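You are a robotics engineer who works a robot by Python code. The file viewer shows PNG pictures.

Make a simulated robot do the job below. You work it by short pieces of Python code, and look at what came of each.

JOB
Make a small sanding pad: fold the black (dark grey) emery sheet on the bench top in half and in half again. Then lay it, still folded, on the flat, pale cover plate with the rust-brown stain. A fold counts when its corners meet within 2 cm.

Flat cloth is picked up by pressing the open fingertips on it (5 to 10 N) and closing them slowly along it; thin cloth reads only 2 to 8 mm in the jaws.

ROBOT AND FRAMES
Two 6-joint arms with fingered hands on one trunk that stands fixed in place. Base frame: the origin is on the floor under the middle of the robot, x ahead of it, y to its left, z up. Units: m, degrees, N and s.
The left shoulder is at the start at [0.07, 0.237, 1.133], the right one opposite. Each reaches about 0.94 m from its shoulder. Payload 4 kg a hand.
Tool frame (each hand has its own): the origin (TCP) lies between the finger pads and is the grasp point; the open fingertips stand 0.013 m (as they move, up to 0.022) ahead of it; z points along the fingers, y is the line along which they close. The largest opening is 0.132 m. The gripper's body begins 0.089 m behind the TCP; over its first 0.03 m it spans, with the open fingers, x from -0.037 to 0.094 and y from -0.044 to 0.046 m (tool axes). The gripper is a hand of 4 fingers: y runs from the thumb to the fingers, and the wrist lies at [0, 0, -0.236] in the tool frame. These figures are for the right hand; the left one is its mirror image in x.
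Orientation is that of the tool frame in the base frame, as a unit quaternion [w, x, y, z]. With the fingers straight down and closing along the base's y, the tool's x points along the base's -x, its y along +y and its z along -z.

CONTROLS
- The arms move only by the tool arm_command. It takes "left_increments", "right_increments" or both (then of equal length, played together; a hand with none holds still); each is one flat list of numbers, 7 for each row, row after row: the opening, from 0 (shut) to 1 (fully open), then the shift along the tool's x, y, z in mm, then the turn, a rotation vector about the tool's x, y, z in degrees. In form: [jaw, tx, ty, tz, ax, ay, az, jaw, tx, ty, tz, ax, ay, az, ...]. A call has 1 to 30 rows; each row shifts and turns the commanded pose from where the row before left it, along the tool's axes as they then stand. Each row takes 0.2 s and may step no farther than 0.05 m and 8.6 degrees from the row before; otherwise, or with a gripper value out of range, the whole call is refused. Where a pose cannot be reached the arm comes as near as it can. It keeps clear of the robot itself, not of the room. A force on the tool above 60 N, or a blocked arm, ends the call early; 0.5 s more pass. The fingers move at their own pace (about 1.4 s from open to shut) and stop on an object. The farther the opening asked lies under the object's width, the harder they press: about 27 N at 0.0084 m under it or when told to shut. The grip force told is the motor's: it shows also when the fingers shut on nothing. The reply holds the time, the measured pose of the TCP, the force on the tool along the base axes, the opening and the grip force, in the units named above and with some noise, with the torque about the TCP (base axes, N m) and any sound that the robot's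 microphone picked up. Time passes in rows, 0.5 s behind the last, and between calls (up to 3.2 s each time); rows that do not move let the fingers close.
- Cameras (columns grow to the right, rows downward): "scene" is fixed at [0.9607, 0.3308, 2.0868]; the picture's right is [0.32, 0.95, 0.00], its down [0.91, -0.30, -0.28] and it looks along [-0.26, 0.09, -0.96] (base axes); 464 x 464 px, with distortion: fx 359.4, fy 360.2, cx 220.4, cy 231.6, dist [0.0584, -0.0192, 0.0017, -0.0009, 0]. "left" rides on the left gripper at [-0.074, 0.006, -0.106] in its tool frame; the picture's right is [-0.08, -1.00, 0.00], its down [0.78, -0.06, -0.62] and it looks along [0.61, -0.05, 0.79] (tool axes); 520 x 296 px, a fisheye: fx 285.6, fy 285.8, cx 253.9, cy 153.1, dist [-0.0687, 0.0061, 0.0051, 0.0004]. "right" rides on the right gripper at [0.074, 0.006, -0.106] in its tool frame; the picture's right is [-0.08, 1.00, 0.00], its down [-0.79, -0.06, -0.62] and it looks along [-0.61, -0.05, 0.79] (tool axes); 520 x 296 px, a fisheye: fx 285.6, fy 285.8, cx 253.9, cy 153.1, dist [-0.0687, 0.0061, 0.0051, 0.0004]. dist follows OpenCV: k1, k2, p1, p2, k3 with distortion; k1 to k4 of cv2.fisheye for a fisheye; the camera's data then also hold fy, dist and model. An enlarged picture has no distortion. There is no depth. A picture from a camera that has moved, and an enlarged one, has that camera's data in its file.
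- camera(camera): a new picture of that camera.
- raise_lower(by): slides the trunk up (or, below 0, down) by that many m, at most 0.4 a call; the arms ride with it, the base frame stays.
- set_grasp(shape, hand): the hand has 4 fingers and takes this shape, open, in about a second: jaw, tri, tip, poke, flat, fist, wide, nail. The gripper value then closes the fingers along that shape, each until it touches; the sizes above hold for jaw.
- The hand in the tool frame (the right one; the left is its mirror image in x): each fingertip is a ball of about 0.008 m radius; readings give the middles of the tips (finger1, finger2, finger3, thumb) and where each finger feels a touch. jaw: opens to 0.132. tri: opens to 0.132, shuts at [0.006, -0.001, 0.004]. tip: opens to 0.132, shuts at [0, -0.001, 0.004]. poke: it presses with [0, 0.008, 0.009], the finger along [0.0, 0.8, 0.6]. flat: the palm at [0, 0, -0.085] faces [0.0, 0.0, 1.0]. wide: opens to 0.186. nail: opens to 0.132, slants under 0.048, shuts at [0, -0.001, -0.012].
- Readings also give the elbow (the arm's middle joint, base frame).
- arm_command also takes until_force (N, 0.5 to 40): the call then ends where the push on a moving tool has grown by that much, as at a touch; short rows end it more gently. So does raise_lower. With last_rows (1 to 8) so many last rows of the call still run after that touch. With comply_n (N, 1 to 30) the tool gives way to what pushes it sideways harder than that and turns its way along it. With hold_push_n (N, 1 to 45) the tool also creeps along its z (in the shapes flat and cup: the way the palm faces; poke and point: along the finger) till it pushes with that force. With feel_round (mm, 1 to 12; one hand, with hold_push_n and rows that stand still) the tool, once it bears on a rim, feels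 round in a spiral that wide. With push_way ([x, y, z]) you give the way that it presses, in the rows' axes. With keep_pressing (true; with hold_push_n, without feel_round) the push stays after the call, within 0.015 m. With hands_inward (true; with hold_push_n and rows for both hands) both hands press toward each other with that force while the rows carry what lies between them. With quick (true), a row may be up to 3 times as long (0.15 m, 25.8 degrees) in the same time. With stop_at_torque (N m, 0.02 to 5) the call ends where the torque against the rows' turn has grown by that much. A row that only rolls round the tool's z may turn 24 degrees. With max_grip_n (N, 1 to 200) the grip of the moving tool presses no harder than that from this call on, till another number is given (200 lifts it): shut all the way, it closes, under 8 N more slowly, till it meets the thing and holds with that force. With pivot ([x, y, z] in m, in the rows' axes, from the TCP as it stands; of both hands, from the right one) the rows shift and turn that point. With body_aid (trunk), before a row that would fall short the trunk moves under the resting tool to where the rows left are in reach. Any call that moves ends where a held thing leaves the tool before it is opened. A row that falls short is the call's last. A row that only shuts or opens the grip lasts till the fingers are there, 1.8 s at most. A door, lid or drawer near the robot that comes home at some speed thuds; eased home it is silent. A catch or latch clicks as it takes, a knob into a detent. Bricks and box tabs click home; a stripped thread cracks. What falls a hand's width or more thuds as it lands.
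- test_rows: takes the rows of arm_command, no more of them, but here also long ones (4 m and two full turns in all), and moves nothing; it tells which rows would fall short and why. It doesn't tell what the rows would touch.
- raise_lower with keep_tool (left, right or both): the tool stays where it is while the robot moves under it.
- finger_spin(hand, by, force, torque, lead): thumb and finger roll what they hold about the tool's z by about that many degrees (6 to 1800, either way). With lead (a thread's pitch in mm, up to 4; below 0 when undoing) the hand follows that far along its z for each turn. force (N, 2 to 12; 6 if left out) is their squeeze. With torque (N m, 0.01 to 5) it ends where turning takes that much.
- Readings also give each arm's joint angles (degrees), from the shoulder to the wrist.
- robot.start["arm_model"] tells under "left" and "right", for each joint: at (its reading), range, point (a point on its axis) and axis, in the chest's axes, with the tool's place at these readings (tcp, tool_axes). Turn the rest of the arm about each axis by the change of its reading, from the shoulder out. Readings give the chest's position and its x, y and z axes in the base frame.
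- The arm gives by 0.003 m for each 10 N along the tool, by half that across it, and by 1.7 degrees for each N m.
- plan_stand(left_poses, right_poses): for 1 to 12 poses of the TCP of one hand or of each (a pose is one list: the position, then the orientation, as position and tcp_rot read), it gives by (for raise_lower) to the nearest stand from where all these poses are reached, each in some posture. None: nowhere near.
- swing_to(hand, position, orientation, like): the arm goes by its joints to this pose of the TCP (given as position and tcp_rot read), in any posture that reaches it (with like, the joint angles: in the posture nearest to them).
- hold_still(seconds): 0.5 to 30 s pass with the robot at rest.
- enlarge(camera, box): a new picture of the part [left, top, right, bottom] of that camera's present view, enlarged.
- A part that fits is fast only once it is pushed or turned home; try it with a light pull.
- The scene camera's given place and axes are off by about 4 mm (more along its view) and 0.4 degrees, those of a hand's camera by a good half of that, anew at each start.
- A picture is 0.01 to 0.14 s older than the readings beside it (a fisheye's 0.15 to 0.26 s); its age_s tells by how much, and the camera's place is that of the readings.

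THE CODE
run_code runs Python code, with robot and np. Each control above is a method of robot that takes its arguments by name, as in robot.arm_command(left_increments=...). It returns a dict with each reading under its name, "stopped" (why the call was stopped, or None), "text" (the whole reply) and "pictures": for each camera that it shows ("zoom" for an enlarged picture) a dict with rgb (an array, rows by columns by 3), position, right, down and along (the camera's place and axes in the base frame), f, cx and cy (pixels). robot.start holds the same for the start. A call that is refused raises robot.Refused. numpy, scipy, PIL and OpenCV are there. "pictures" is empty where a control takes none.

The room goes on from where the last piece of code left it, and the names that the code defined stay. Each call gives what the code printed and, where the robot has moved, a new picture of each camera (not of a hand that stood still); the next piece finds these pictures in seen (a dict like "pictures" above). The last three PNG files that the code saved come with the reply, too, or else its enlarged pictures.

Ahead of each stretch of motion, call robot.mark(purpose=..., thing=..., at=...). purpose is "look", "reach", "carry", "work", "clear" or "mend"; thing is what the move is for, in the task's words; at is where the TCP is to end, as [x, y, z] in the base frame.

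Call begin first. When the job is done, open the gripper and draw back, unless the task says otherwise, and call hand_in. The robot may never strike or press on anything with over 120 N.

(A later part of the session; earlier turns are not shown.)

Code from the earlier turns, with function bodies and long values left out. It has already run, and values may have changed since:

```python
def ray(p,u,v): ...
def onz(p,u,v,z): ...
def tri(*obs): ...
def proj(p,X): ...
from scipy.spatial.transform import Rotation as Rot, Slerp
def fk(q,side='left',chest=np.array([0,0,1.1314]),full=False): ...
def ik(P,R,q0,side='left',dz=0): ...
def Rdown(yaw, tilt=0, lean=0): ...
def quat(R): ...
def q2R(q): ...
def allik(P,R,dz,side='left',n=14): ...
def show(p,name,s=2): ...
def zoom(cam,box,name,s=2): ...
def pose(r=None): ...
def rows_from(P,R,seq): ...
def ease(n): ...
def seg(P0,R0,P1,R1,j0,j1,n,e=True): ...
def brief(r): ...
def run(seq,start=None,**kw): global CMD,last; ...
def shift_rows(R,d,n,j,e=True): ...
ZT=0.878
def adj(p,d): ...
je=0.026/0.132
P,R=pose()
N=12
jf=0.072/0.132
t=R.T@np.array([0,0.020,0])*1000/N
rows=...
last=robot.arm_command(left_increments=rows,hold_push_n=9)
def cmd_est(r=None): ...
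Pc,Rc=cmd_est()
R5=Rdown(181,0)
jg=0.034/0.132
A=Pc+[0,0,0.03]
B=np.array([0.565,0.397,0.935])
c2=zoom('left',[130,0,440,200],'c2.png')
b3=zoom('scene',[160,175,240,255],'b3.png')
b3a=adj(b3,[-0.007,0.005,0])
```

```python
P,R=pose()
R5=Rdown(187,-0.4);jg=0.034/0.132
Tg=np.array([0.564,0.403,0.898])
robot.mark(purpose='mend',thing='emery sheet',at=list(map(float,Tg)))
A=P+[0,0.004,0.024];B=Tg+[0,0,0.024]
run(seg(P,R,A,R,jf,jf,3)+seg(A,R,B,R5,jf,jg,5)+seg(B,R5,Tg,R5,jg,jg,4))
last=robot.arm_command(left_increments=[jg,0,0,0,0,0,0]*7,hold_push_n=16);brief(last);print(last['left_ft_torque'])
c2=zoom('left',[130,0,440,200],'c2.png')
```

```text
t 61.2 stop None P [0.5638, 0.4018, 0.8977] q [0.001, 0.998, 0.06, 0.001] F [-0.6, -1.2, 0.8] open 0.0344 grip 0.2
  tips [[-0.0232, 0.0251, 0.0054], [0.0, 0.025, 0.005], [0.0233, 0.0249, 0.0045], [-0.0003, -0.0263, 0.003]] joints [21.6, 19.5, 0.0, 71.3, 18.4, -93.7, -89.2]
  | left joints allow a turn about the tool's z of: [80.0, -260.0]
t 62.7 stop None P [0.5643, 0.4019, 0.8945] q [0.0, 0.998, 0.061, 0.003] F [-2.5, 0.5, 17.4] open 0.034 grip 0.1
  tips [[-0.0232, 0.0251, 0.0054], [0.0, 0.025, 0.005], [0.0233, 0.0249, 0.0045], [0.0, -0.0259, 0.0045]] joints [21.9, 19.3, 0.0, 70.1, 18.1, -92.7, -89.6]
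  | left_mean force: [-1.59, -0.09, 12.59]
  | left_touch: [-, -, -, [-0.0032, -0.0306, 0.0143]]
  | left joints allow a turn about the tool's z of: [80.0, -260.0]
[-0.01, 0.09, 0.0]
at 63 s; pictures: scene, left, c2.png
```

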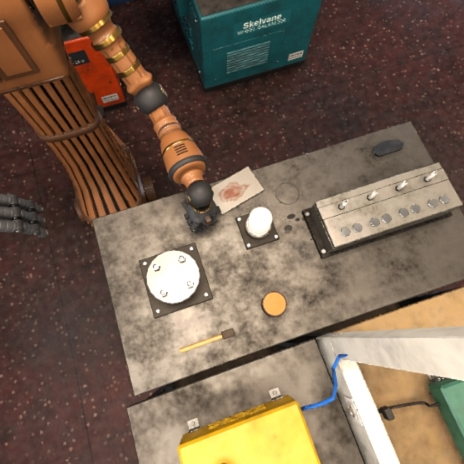

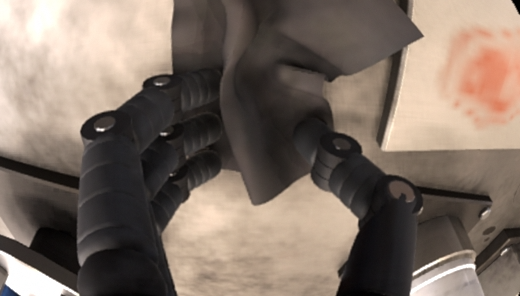

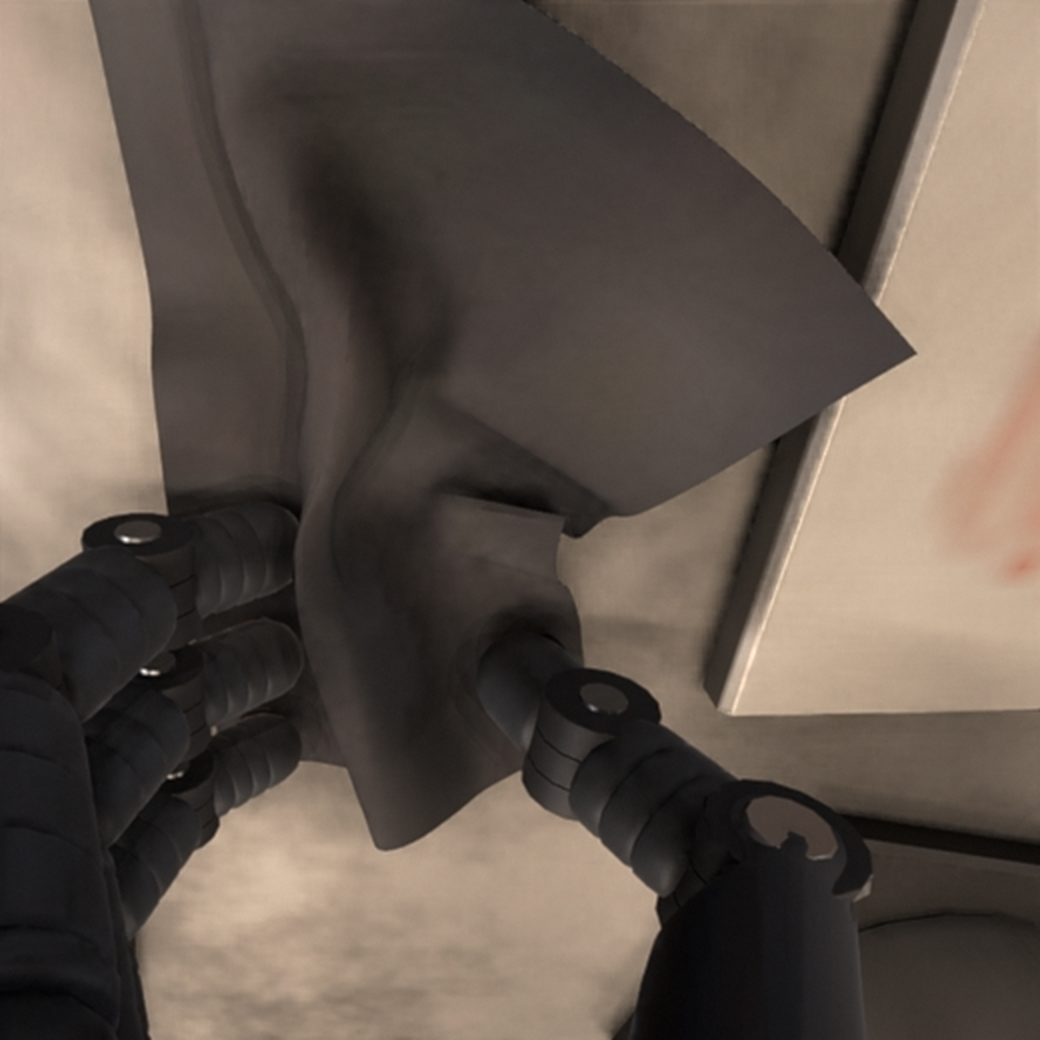

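```python
P,R=pose()
robot.mark(purpose='mend',thing='emery sheet',at=[0.567,0.352,0.894])
rows=[];N=12;jh=0.070/0.132
t=R.T@np.array([0.003,-0.05,0])*1000/N
for i in range(N): rows+=[jg+(jh-jg)*(i+1)/N,*map(float,t),0,0,0]
last=robot.arm_command(left_increments=rows,hold_push_n=16);brief(last);print(last['left_ft_torque'])
c2=zoom('left',[100,0,440,200],'c2.png')
b3=zoom('scene',[150,175,240,265],'b3.png')
```

```text
t 65.6 stop None P [0.5682, 0.3543, 0.8933] q [0.004, 0.998, 0.059, 0.003] F [0.6, 3.6, 16.3] open 0.0704 grip 0.1
  tips [[-0.0229, 0.0418, 0.0045], [0.0008, 0.0456, 0.0051], [0.0228, 0.0442, 0.0049], [0.0002, -0.0429, 0.0042]] joints [21.3, 14.1, 0.0, 73.1, 13.7, -94.6, -87.2]
  | left_touch: [[-0.0248, 0.0432, 0.014], -, -, [-0.0038, -0.0487, 0.014]]
  | left joints allow a turn about the tool's z of: [80.0, -260.0]
[-0.26, 0.18, -0.06]
at 66 s; pictures: scene, left, c2.png, b3.png
```

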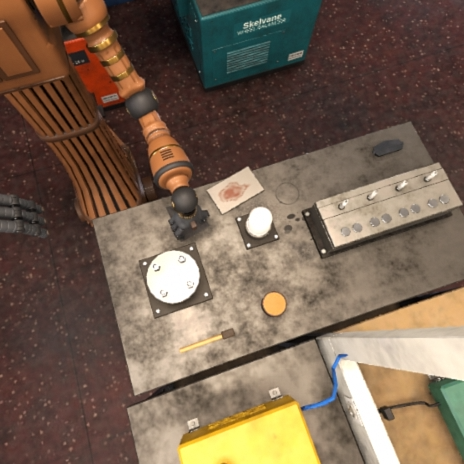

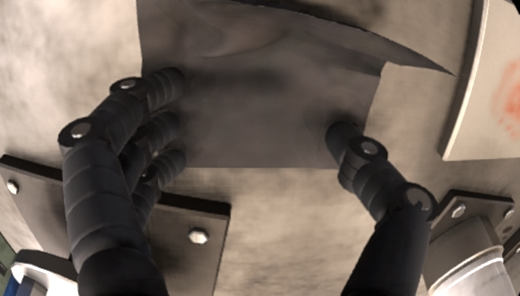

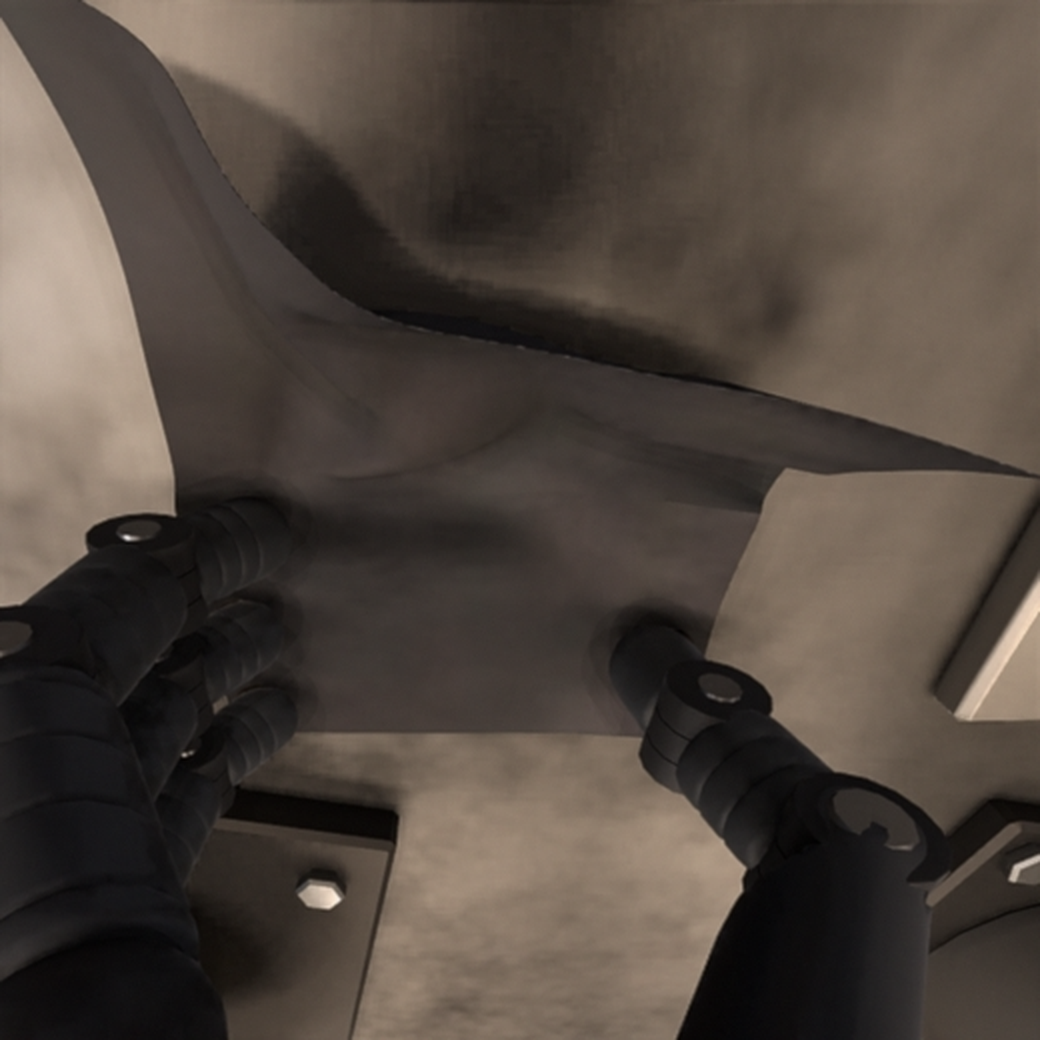

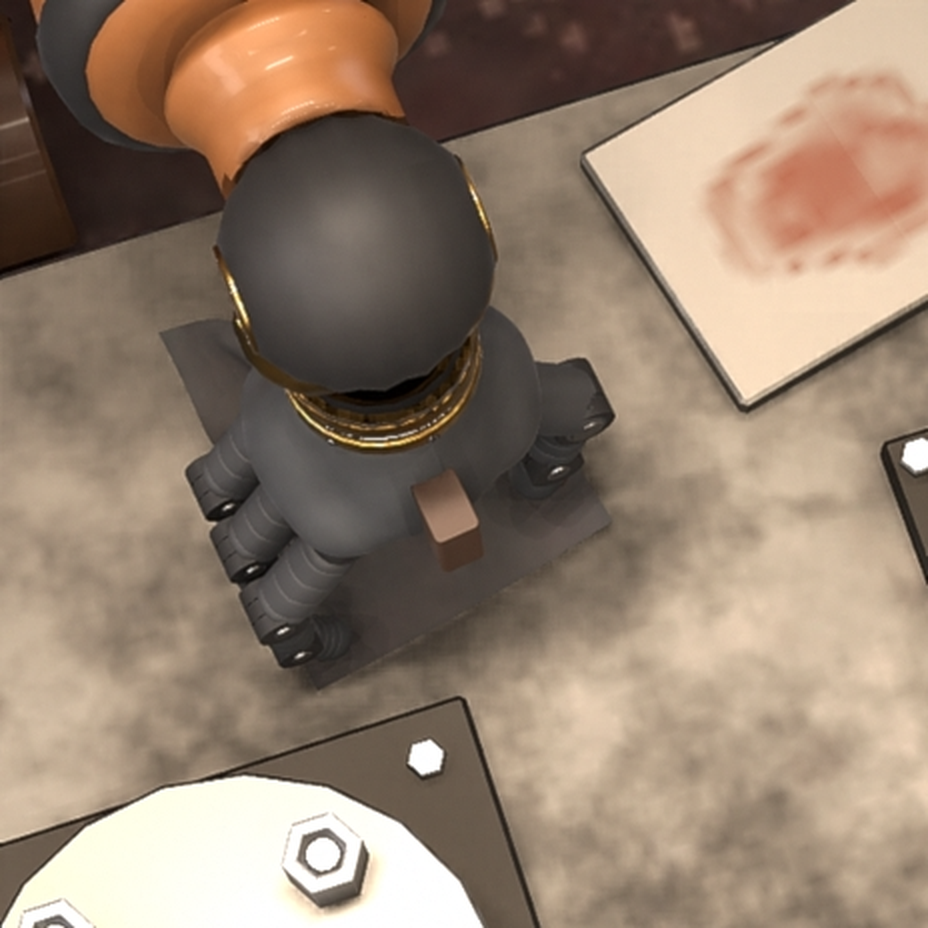

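```python
c3=zoom('left',[60,0,480,100],'c3.png')
c4=zoom('left',[330,20,470,130],'c4.png')
b3a=adj(b3,[-0.007,0.005,0])
print('FR',onz(b3a,318/2,688/2,ZT),'FL',onz(b3a,611/2,522/2,ZT))
print('far edge',onz(c2,300/2,732/2,ZT),onz(c2,640/2,736/2,ZT))
print('hinge left',onz(c2,762/2,512/2,ZT),'hinge right',onz(c2,175/2,480/2,ZT))
print(onz(b3a,160/2,333/2,.89),onz(b3a,160/2,333/2,.92))
```

```text
FR [0.6121 0.3057 0.878 ] FL [0.5878 0.4172 0.878 ]
far edge [0.6081 0.3224 0.878 ] [0.5913 0.4096 0.878 ]
hinge left [0.5295 0.4105 0.878 ] hinge right [0.5466 0.2949 0.878 ]
[0.4781 0.2908 0.89  ] [0.49   0.2919 0.92  ]
at 66 s; pictures: c3.png, c4.png
```

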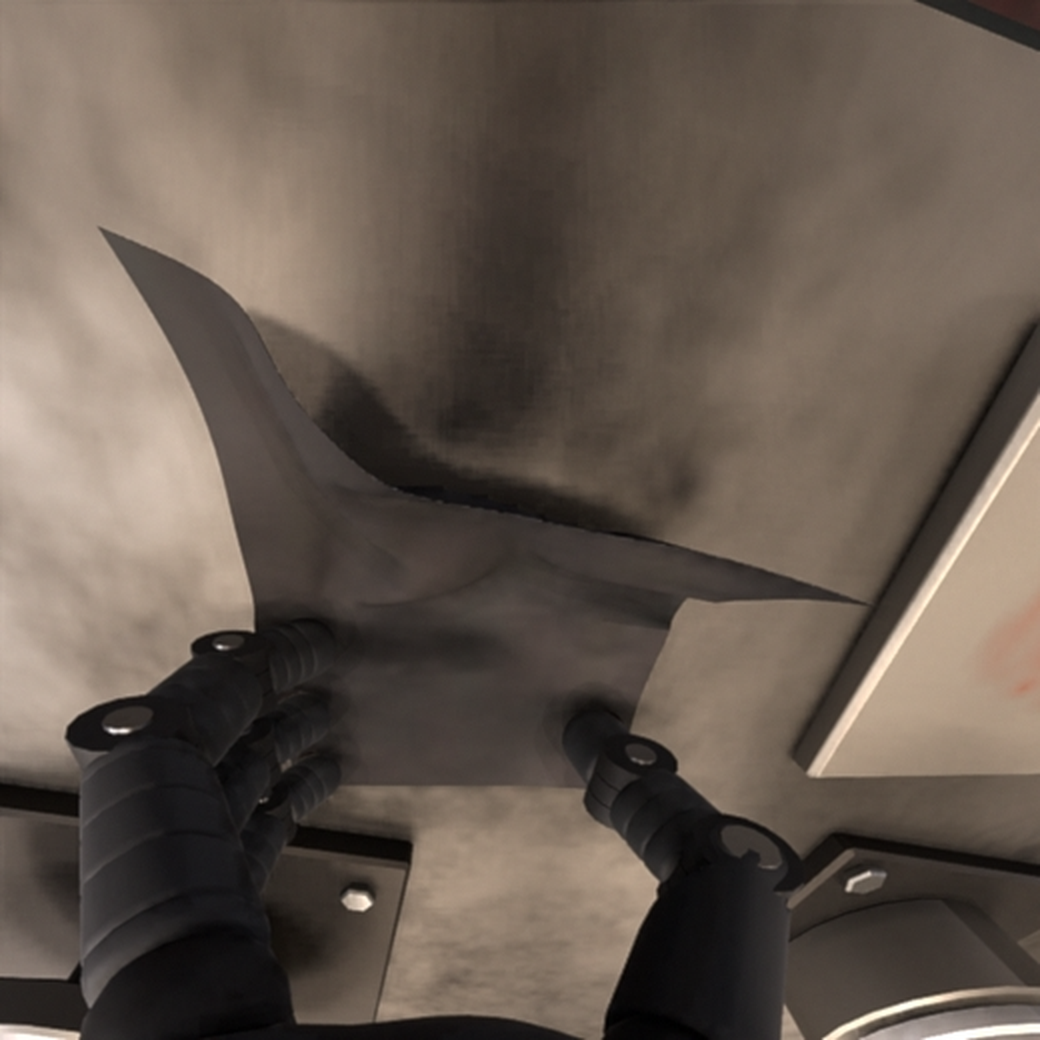

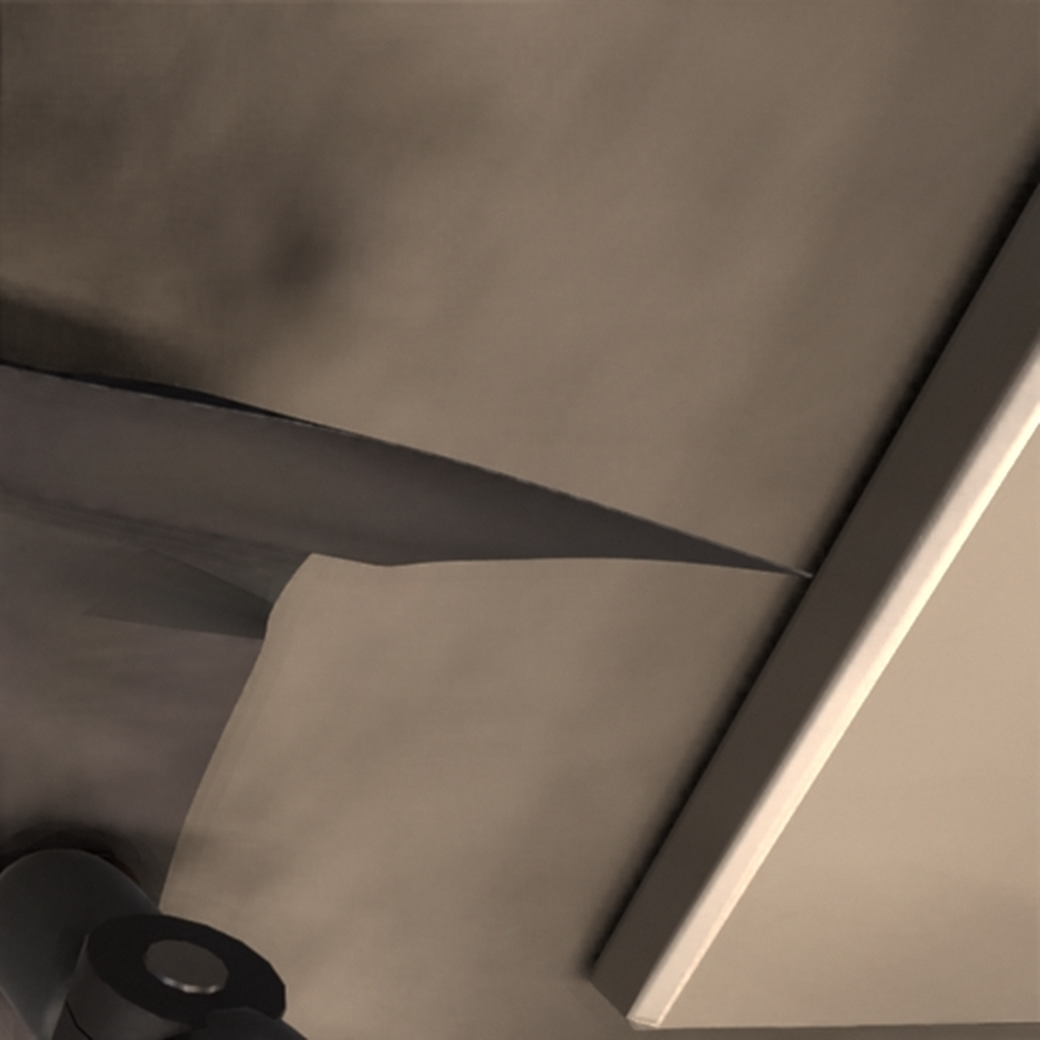

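```python
Pc,Rc=cmd_est()
T=np.array([0.572,0.355,0.975])
robot.mark(purpose='mend',thing='emery sheet',at=list(map(float,T)))
R6=Rdown(187,0)
run(seg(Pc,Rc,Pc+[0,0,0.012],Rc,jh,jh,2,False)+seg(Pc+[0,0,0.012],Rc,T,R6,jh,jh,5),start=(Pc,Rc))
c3=zoom('left',[120,0,400,150],'c3.png')
b3=zoom('scene',[150,175,240,265],'b3.png')
d3=zoom('right',[345,0,415,10],'d3.png')
```

```text
t 67.4 stop None P [0.5707, 0.3542, 0.9726] q [0.002, 0.998, 0.063, -0.004] F [1.1, 0.4, 0.8] open 0.0689 grip 0.0
  tips [[-0.0236, 0.0426, 0.0061], [-0.0001, 0.0419, 0.0051], [0.0235, 0.0433, 0.0067], [-0.0003, -0.0439, 0.0046]] joints [23.7, 15.8, 0.0, 82.9, 15.3, -107.3, -84.7]
  | left joints allow a turn about the tool's z of: [80.0, -250.0]
at 67 s; pictures: scene, left, c3.png, b3.png, d3.png
```

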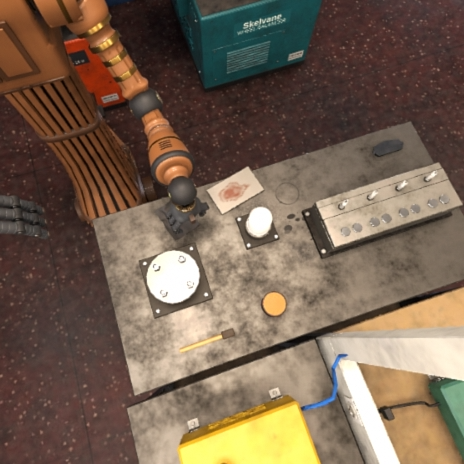

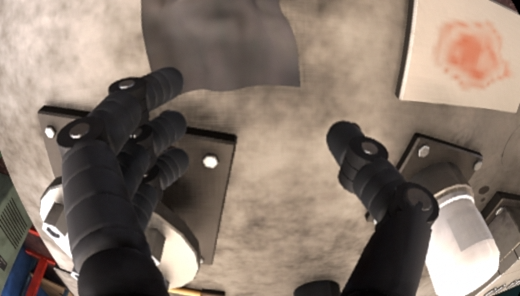

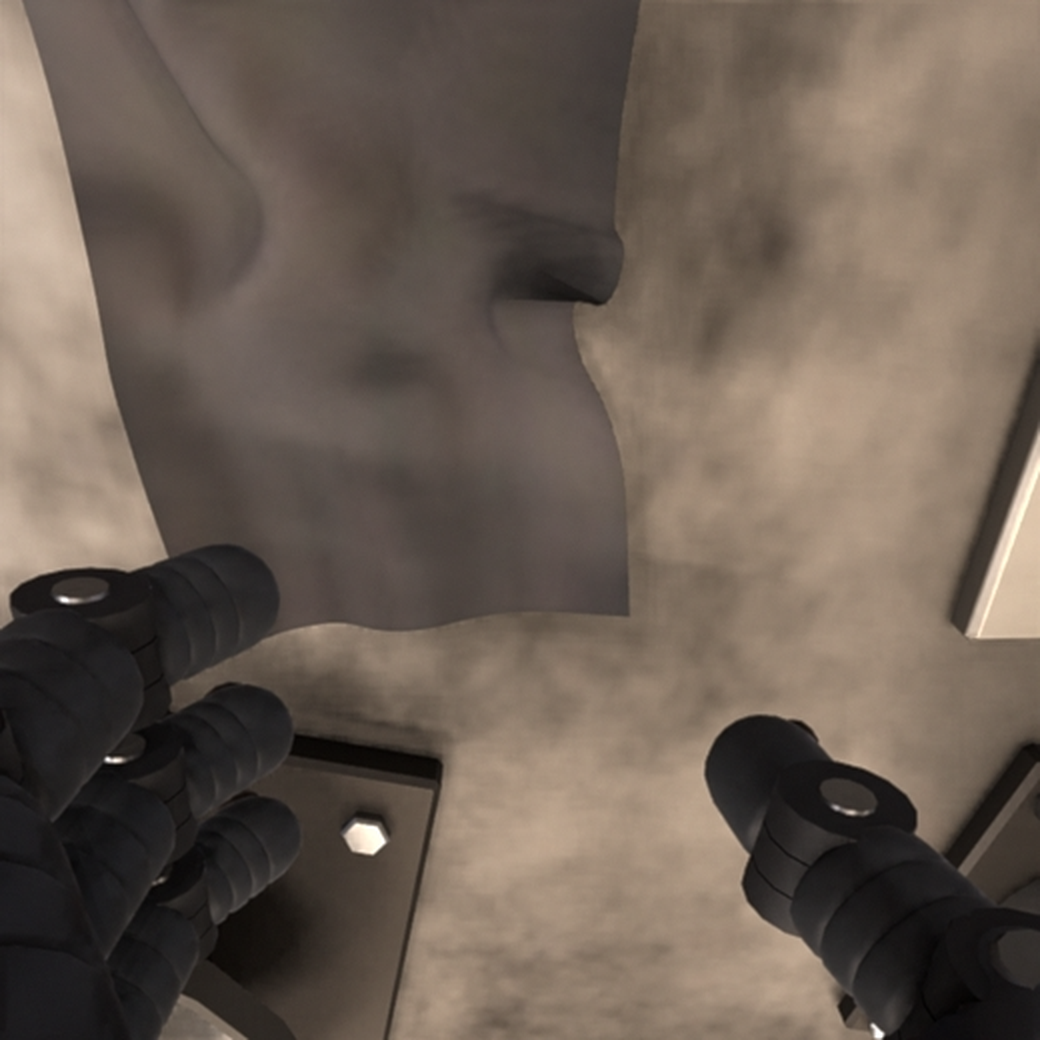

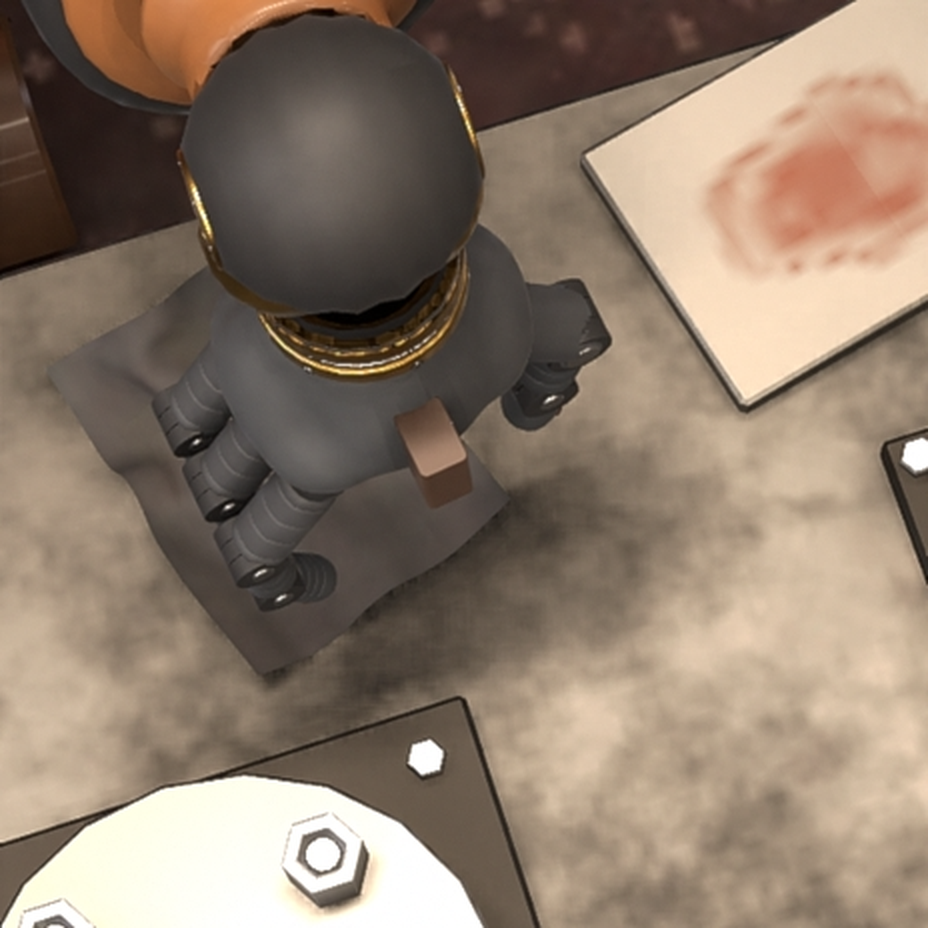

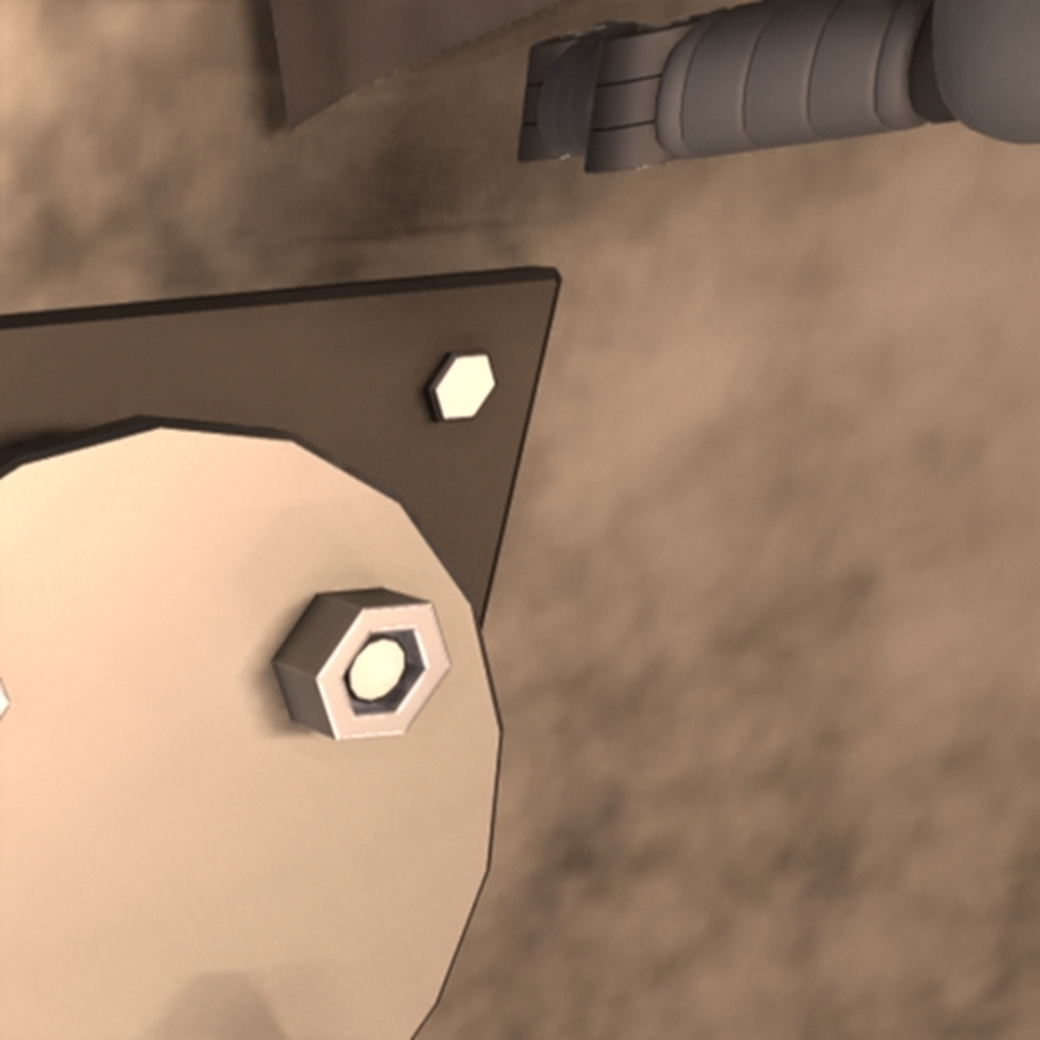

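```python
c4=zoom('left',[110,0,330,10],'c4.png')
c5=zoom('left',[230,0,320,60],'c5.png')
b3a=adj(b3,[-0.007,0.005,0])
print('FL',tri((b3a,510/2,498/2),(c3,629/2,615/2)),'FR',tri((b3a,265/2,676/2),(d3,289/2,126/2)),'NR',onz(b3a,48/2,372/2,.882))
```

```text
FL (array([0.5738, 0.3874, 0.895 ]), [0.001, 0.001]) FR (array([0.6036, 0.2892, 0.8784]), [0.0012, 0.0012]) NR [0.4764 0.2501 0.882 ]
at 67 s; pictures: c4.png, c5.png
```

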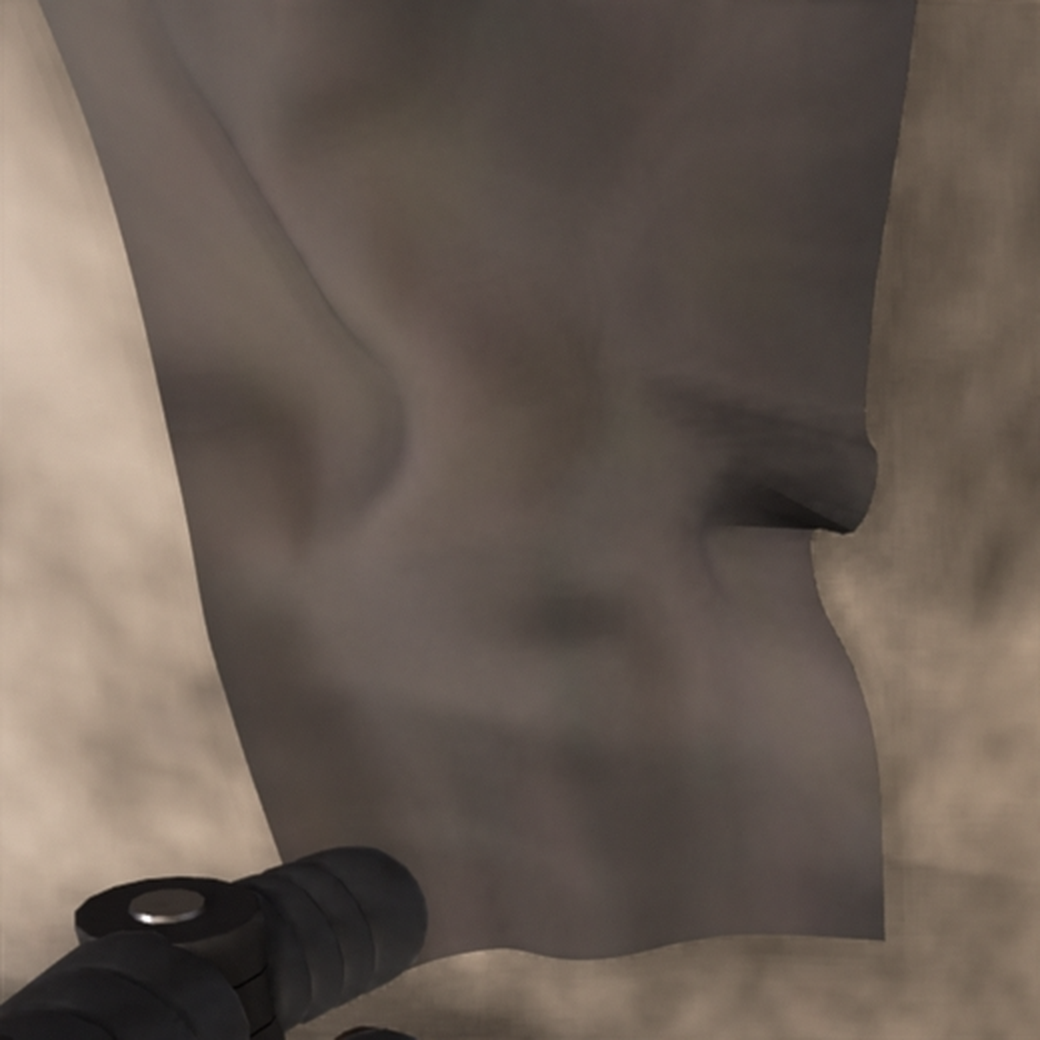

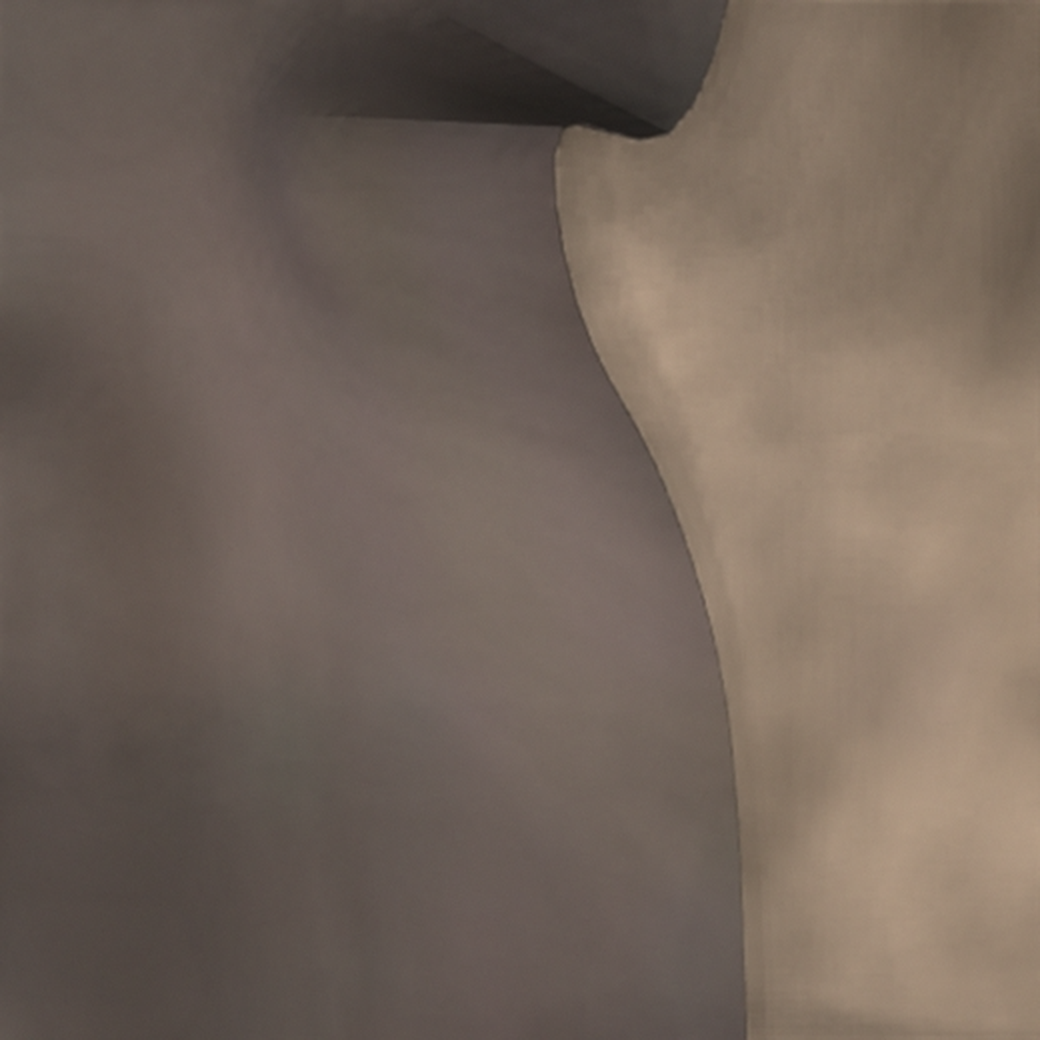

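```python
c4=zoom('left',[60,0,440,10],'c4.png')
b4=zoom('scene',[145,185,215,255],'b4.png')
```

```text
at 67 s; pictures: c4.png, b4.png
```

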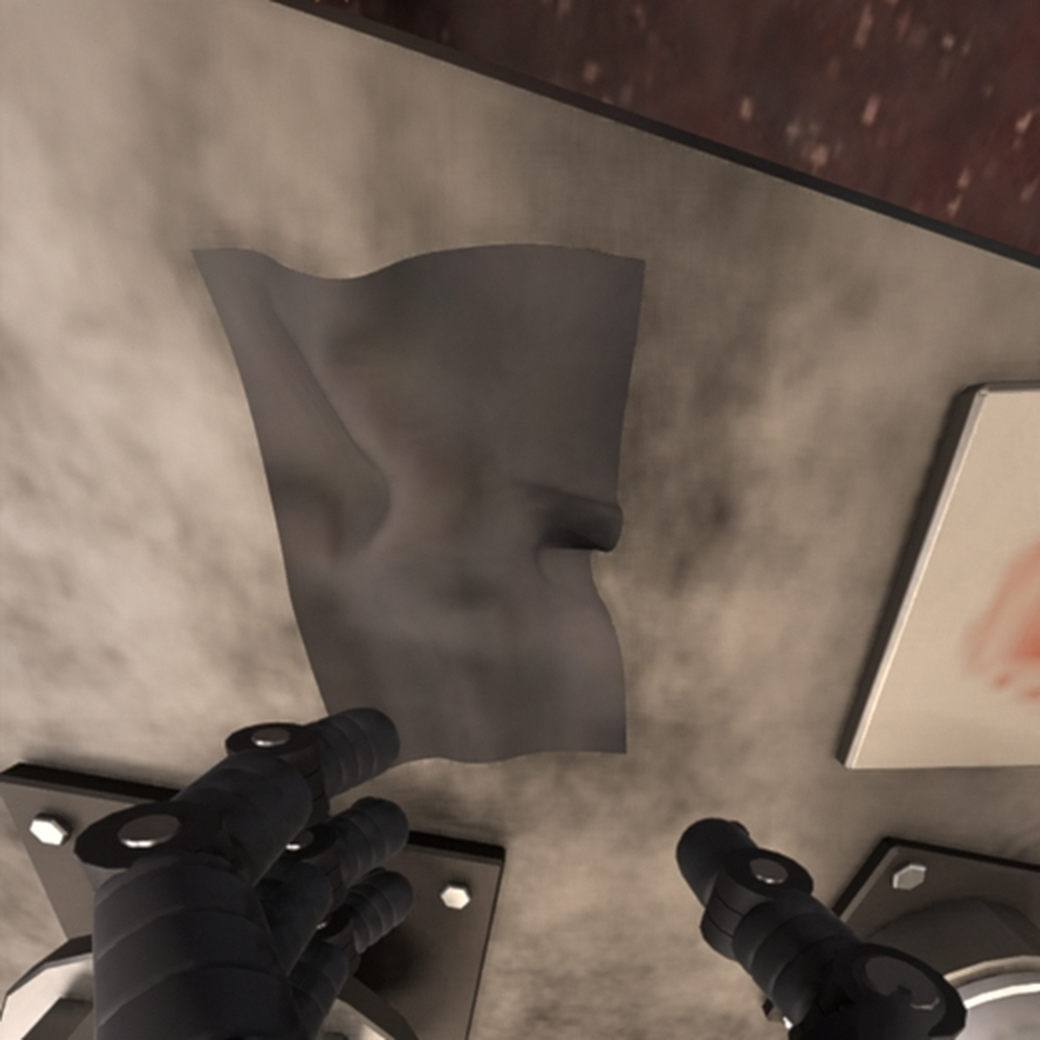

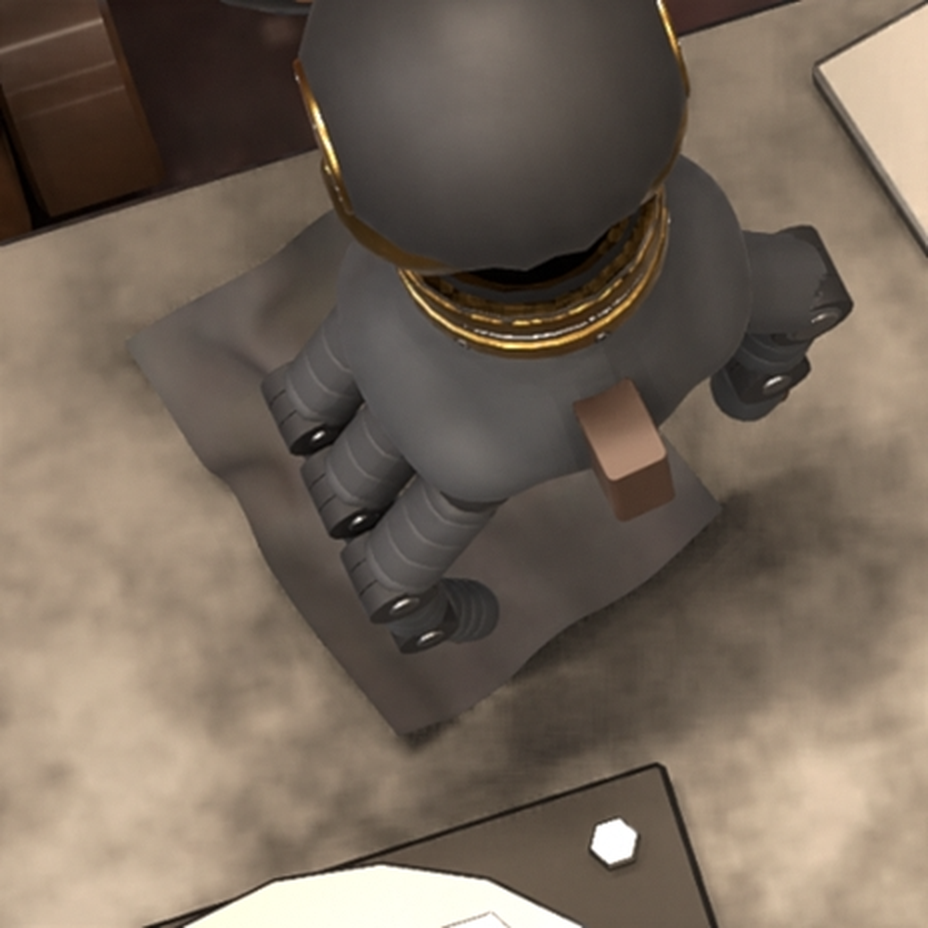

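```python
b4a=adj(b4,[-0.007,0.005,0])
print('NR',tri((b4a,128/2,345/2),(c4,191/2,249/2)))
for n,(u,v) in dict(NL=(645,261),n1=(530,244),n2=(340,278),n3=(240,248),pv1=(617,500),pc=(608,549),pv2=(594,556),FL=(627,752),fm=(480,762)).items():
    print(n,[onz(c4,u/2,v/2,z) for z in (.88,.9)])
def tiltrange(P,yaw,dz=0.31):
    out=[]
    for t in range(-80,81,10):
        R=Rdown(yaw,t);q,e=ik(np.array(P),R,[18,15,0,85,15,-95,-100+(yaw-170)],dz=dz)
        out.append((t,'ok' if e<.003 else '--'))
    return out
for yaw in (180,197,270,287): print(yaw,tiltrange((.53,.31,.892),yaw))
```

```text
NR (array([0.4761, 0.2496, 0.885 ]), [0.0015, 0.0015])
NL [array([0.4532, 0.3571, 0.88  ]), array([0.4579, 0.3554, 0.9   ])]
n1 [array([0.4564, 0.3284, 0.88  ]), array([0.4607, 0.3296, 0.9   ])]
n2 [array([0.4717, 0.2824, 0.88  ]), array([0.4745, 0.2881, 0.9   ])]
n3 [array([0.4716, 0.2582, 0.88  ]), array([0.4744, 0.2664, 0.9   ])]
pv1 [array([0.5014, 0.3646, 0.88  ]), array([0.5012, 0.3621, 0.9   ])]
pc [array([0.5142, 0.3655, 0.88  ]), array([0.5128, 0.3629, 0.9   ])]
pv2 [array([0.517 , 0.3616, 0.88  ]), array([0.5153, 0.3594, 0.9   ])]
FL [array([0.5792, 0.3925, 0.88  ]), array([0.5712, 0.3872, 0.9   ])]
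fm [array([0.5955, 0.3357, 0.88  ]), array([0.5859, 0.3361, 0.9   ])]
180 [(-80, '--'), (-70, '--'), (-60, 'ok'), (-50, 'ok'), (-40, 'ok'), (-30, 'ok'), (-20, 'ok'), (-10, 'ok'), (0, 'ok'), (10, 'ok'), (20, 'ok'), (30, 'ok'), (40, 'ok'), (50, 'ok'), (60, 'ok'), (70, 'ok'), (80, '--')]
197 [(-80, '--'), (-70, 'ok'), (-60, 'ok'), (-50, 'ok'), (-40, 'ok'), (-30, 'ok'), (-20, 'ok'), (-10, 'ok'), (0, 'ok'), (10, 'ok'), (20, 'ok'), (30, 'ok'), (40, 'ok'), (50, 'ok'), (60, 'ok'), (70, '--'), (80, '--')]
270 [(-80, 'ok'), (-70, 'ok'), (-60, 'ok'), (-50, 'ok'), (-40, 'ok'), (-30, 'ok'), (-20, 'ok'), (-10, 'ok'), (0, 'ok'), (10, 'ok'), (20, 'ok'), (30, 'ok'), (40, '--'), (50, '--'), (60, '--'), (70, '--'), (80, '--')]
287 [(-80, 'ok'), (-70, 'ok'), (-60, 'ok'), (-50, 'ok'), (-40, 'ok'), (-30, 'ok'), (-20, 'ok'), (-10, 'ok'), (0, 'ok'), (10, 'ok'), (20, 'ok'), (30, 'ok'), (40, '--'), (50, '--'), (60, '--'), (70, '--'), (80, '--')]
at 67 s; pictures: none, as the robot has not moved
```

```python
R7=Rdown(286,0);jw=0.128/0.132
T=np.array([0.528,0.3205,0.94])
robot.mark(purpose='reach',thing='emery sheet',at=[0.528,0.3205,0.895])
P,R=pose()
run(seg(P,R,T,R7,jh,jw,15))
c3=zoom('left',[60,0,460,60],'c3.png')
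b3=zoom('scene',[145,180,225,260],'b3.png')
d3=zoom('right',[345,0,415,10],'d3.png')
```

```text
t 70.8 stop None P [0.5277, 0.32, 0.9405] q [0.0, 0.601, 0.799, -0.001] F [-0.1, 0.9, -0.6] open 0.1284 grip 0.1
  tips [[-0.0228, 0.0726, 0.005], [0.0002, 0.072, 0.0051], [0.0235, 0.0718, 0.0058], [-0.0006, -0.0743, 0.0036]] joints [15.1, 12.5, 0.0, 90.6, 12.5, -105.7, 16.3]
  | left joints allow a turn about the tool's z of: [180.0, -150.0]
at 71 s; pictures: scene, left, c3.png, b3.png, d3.png
```

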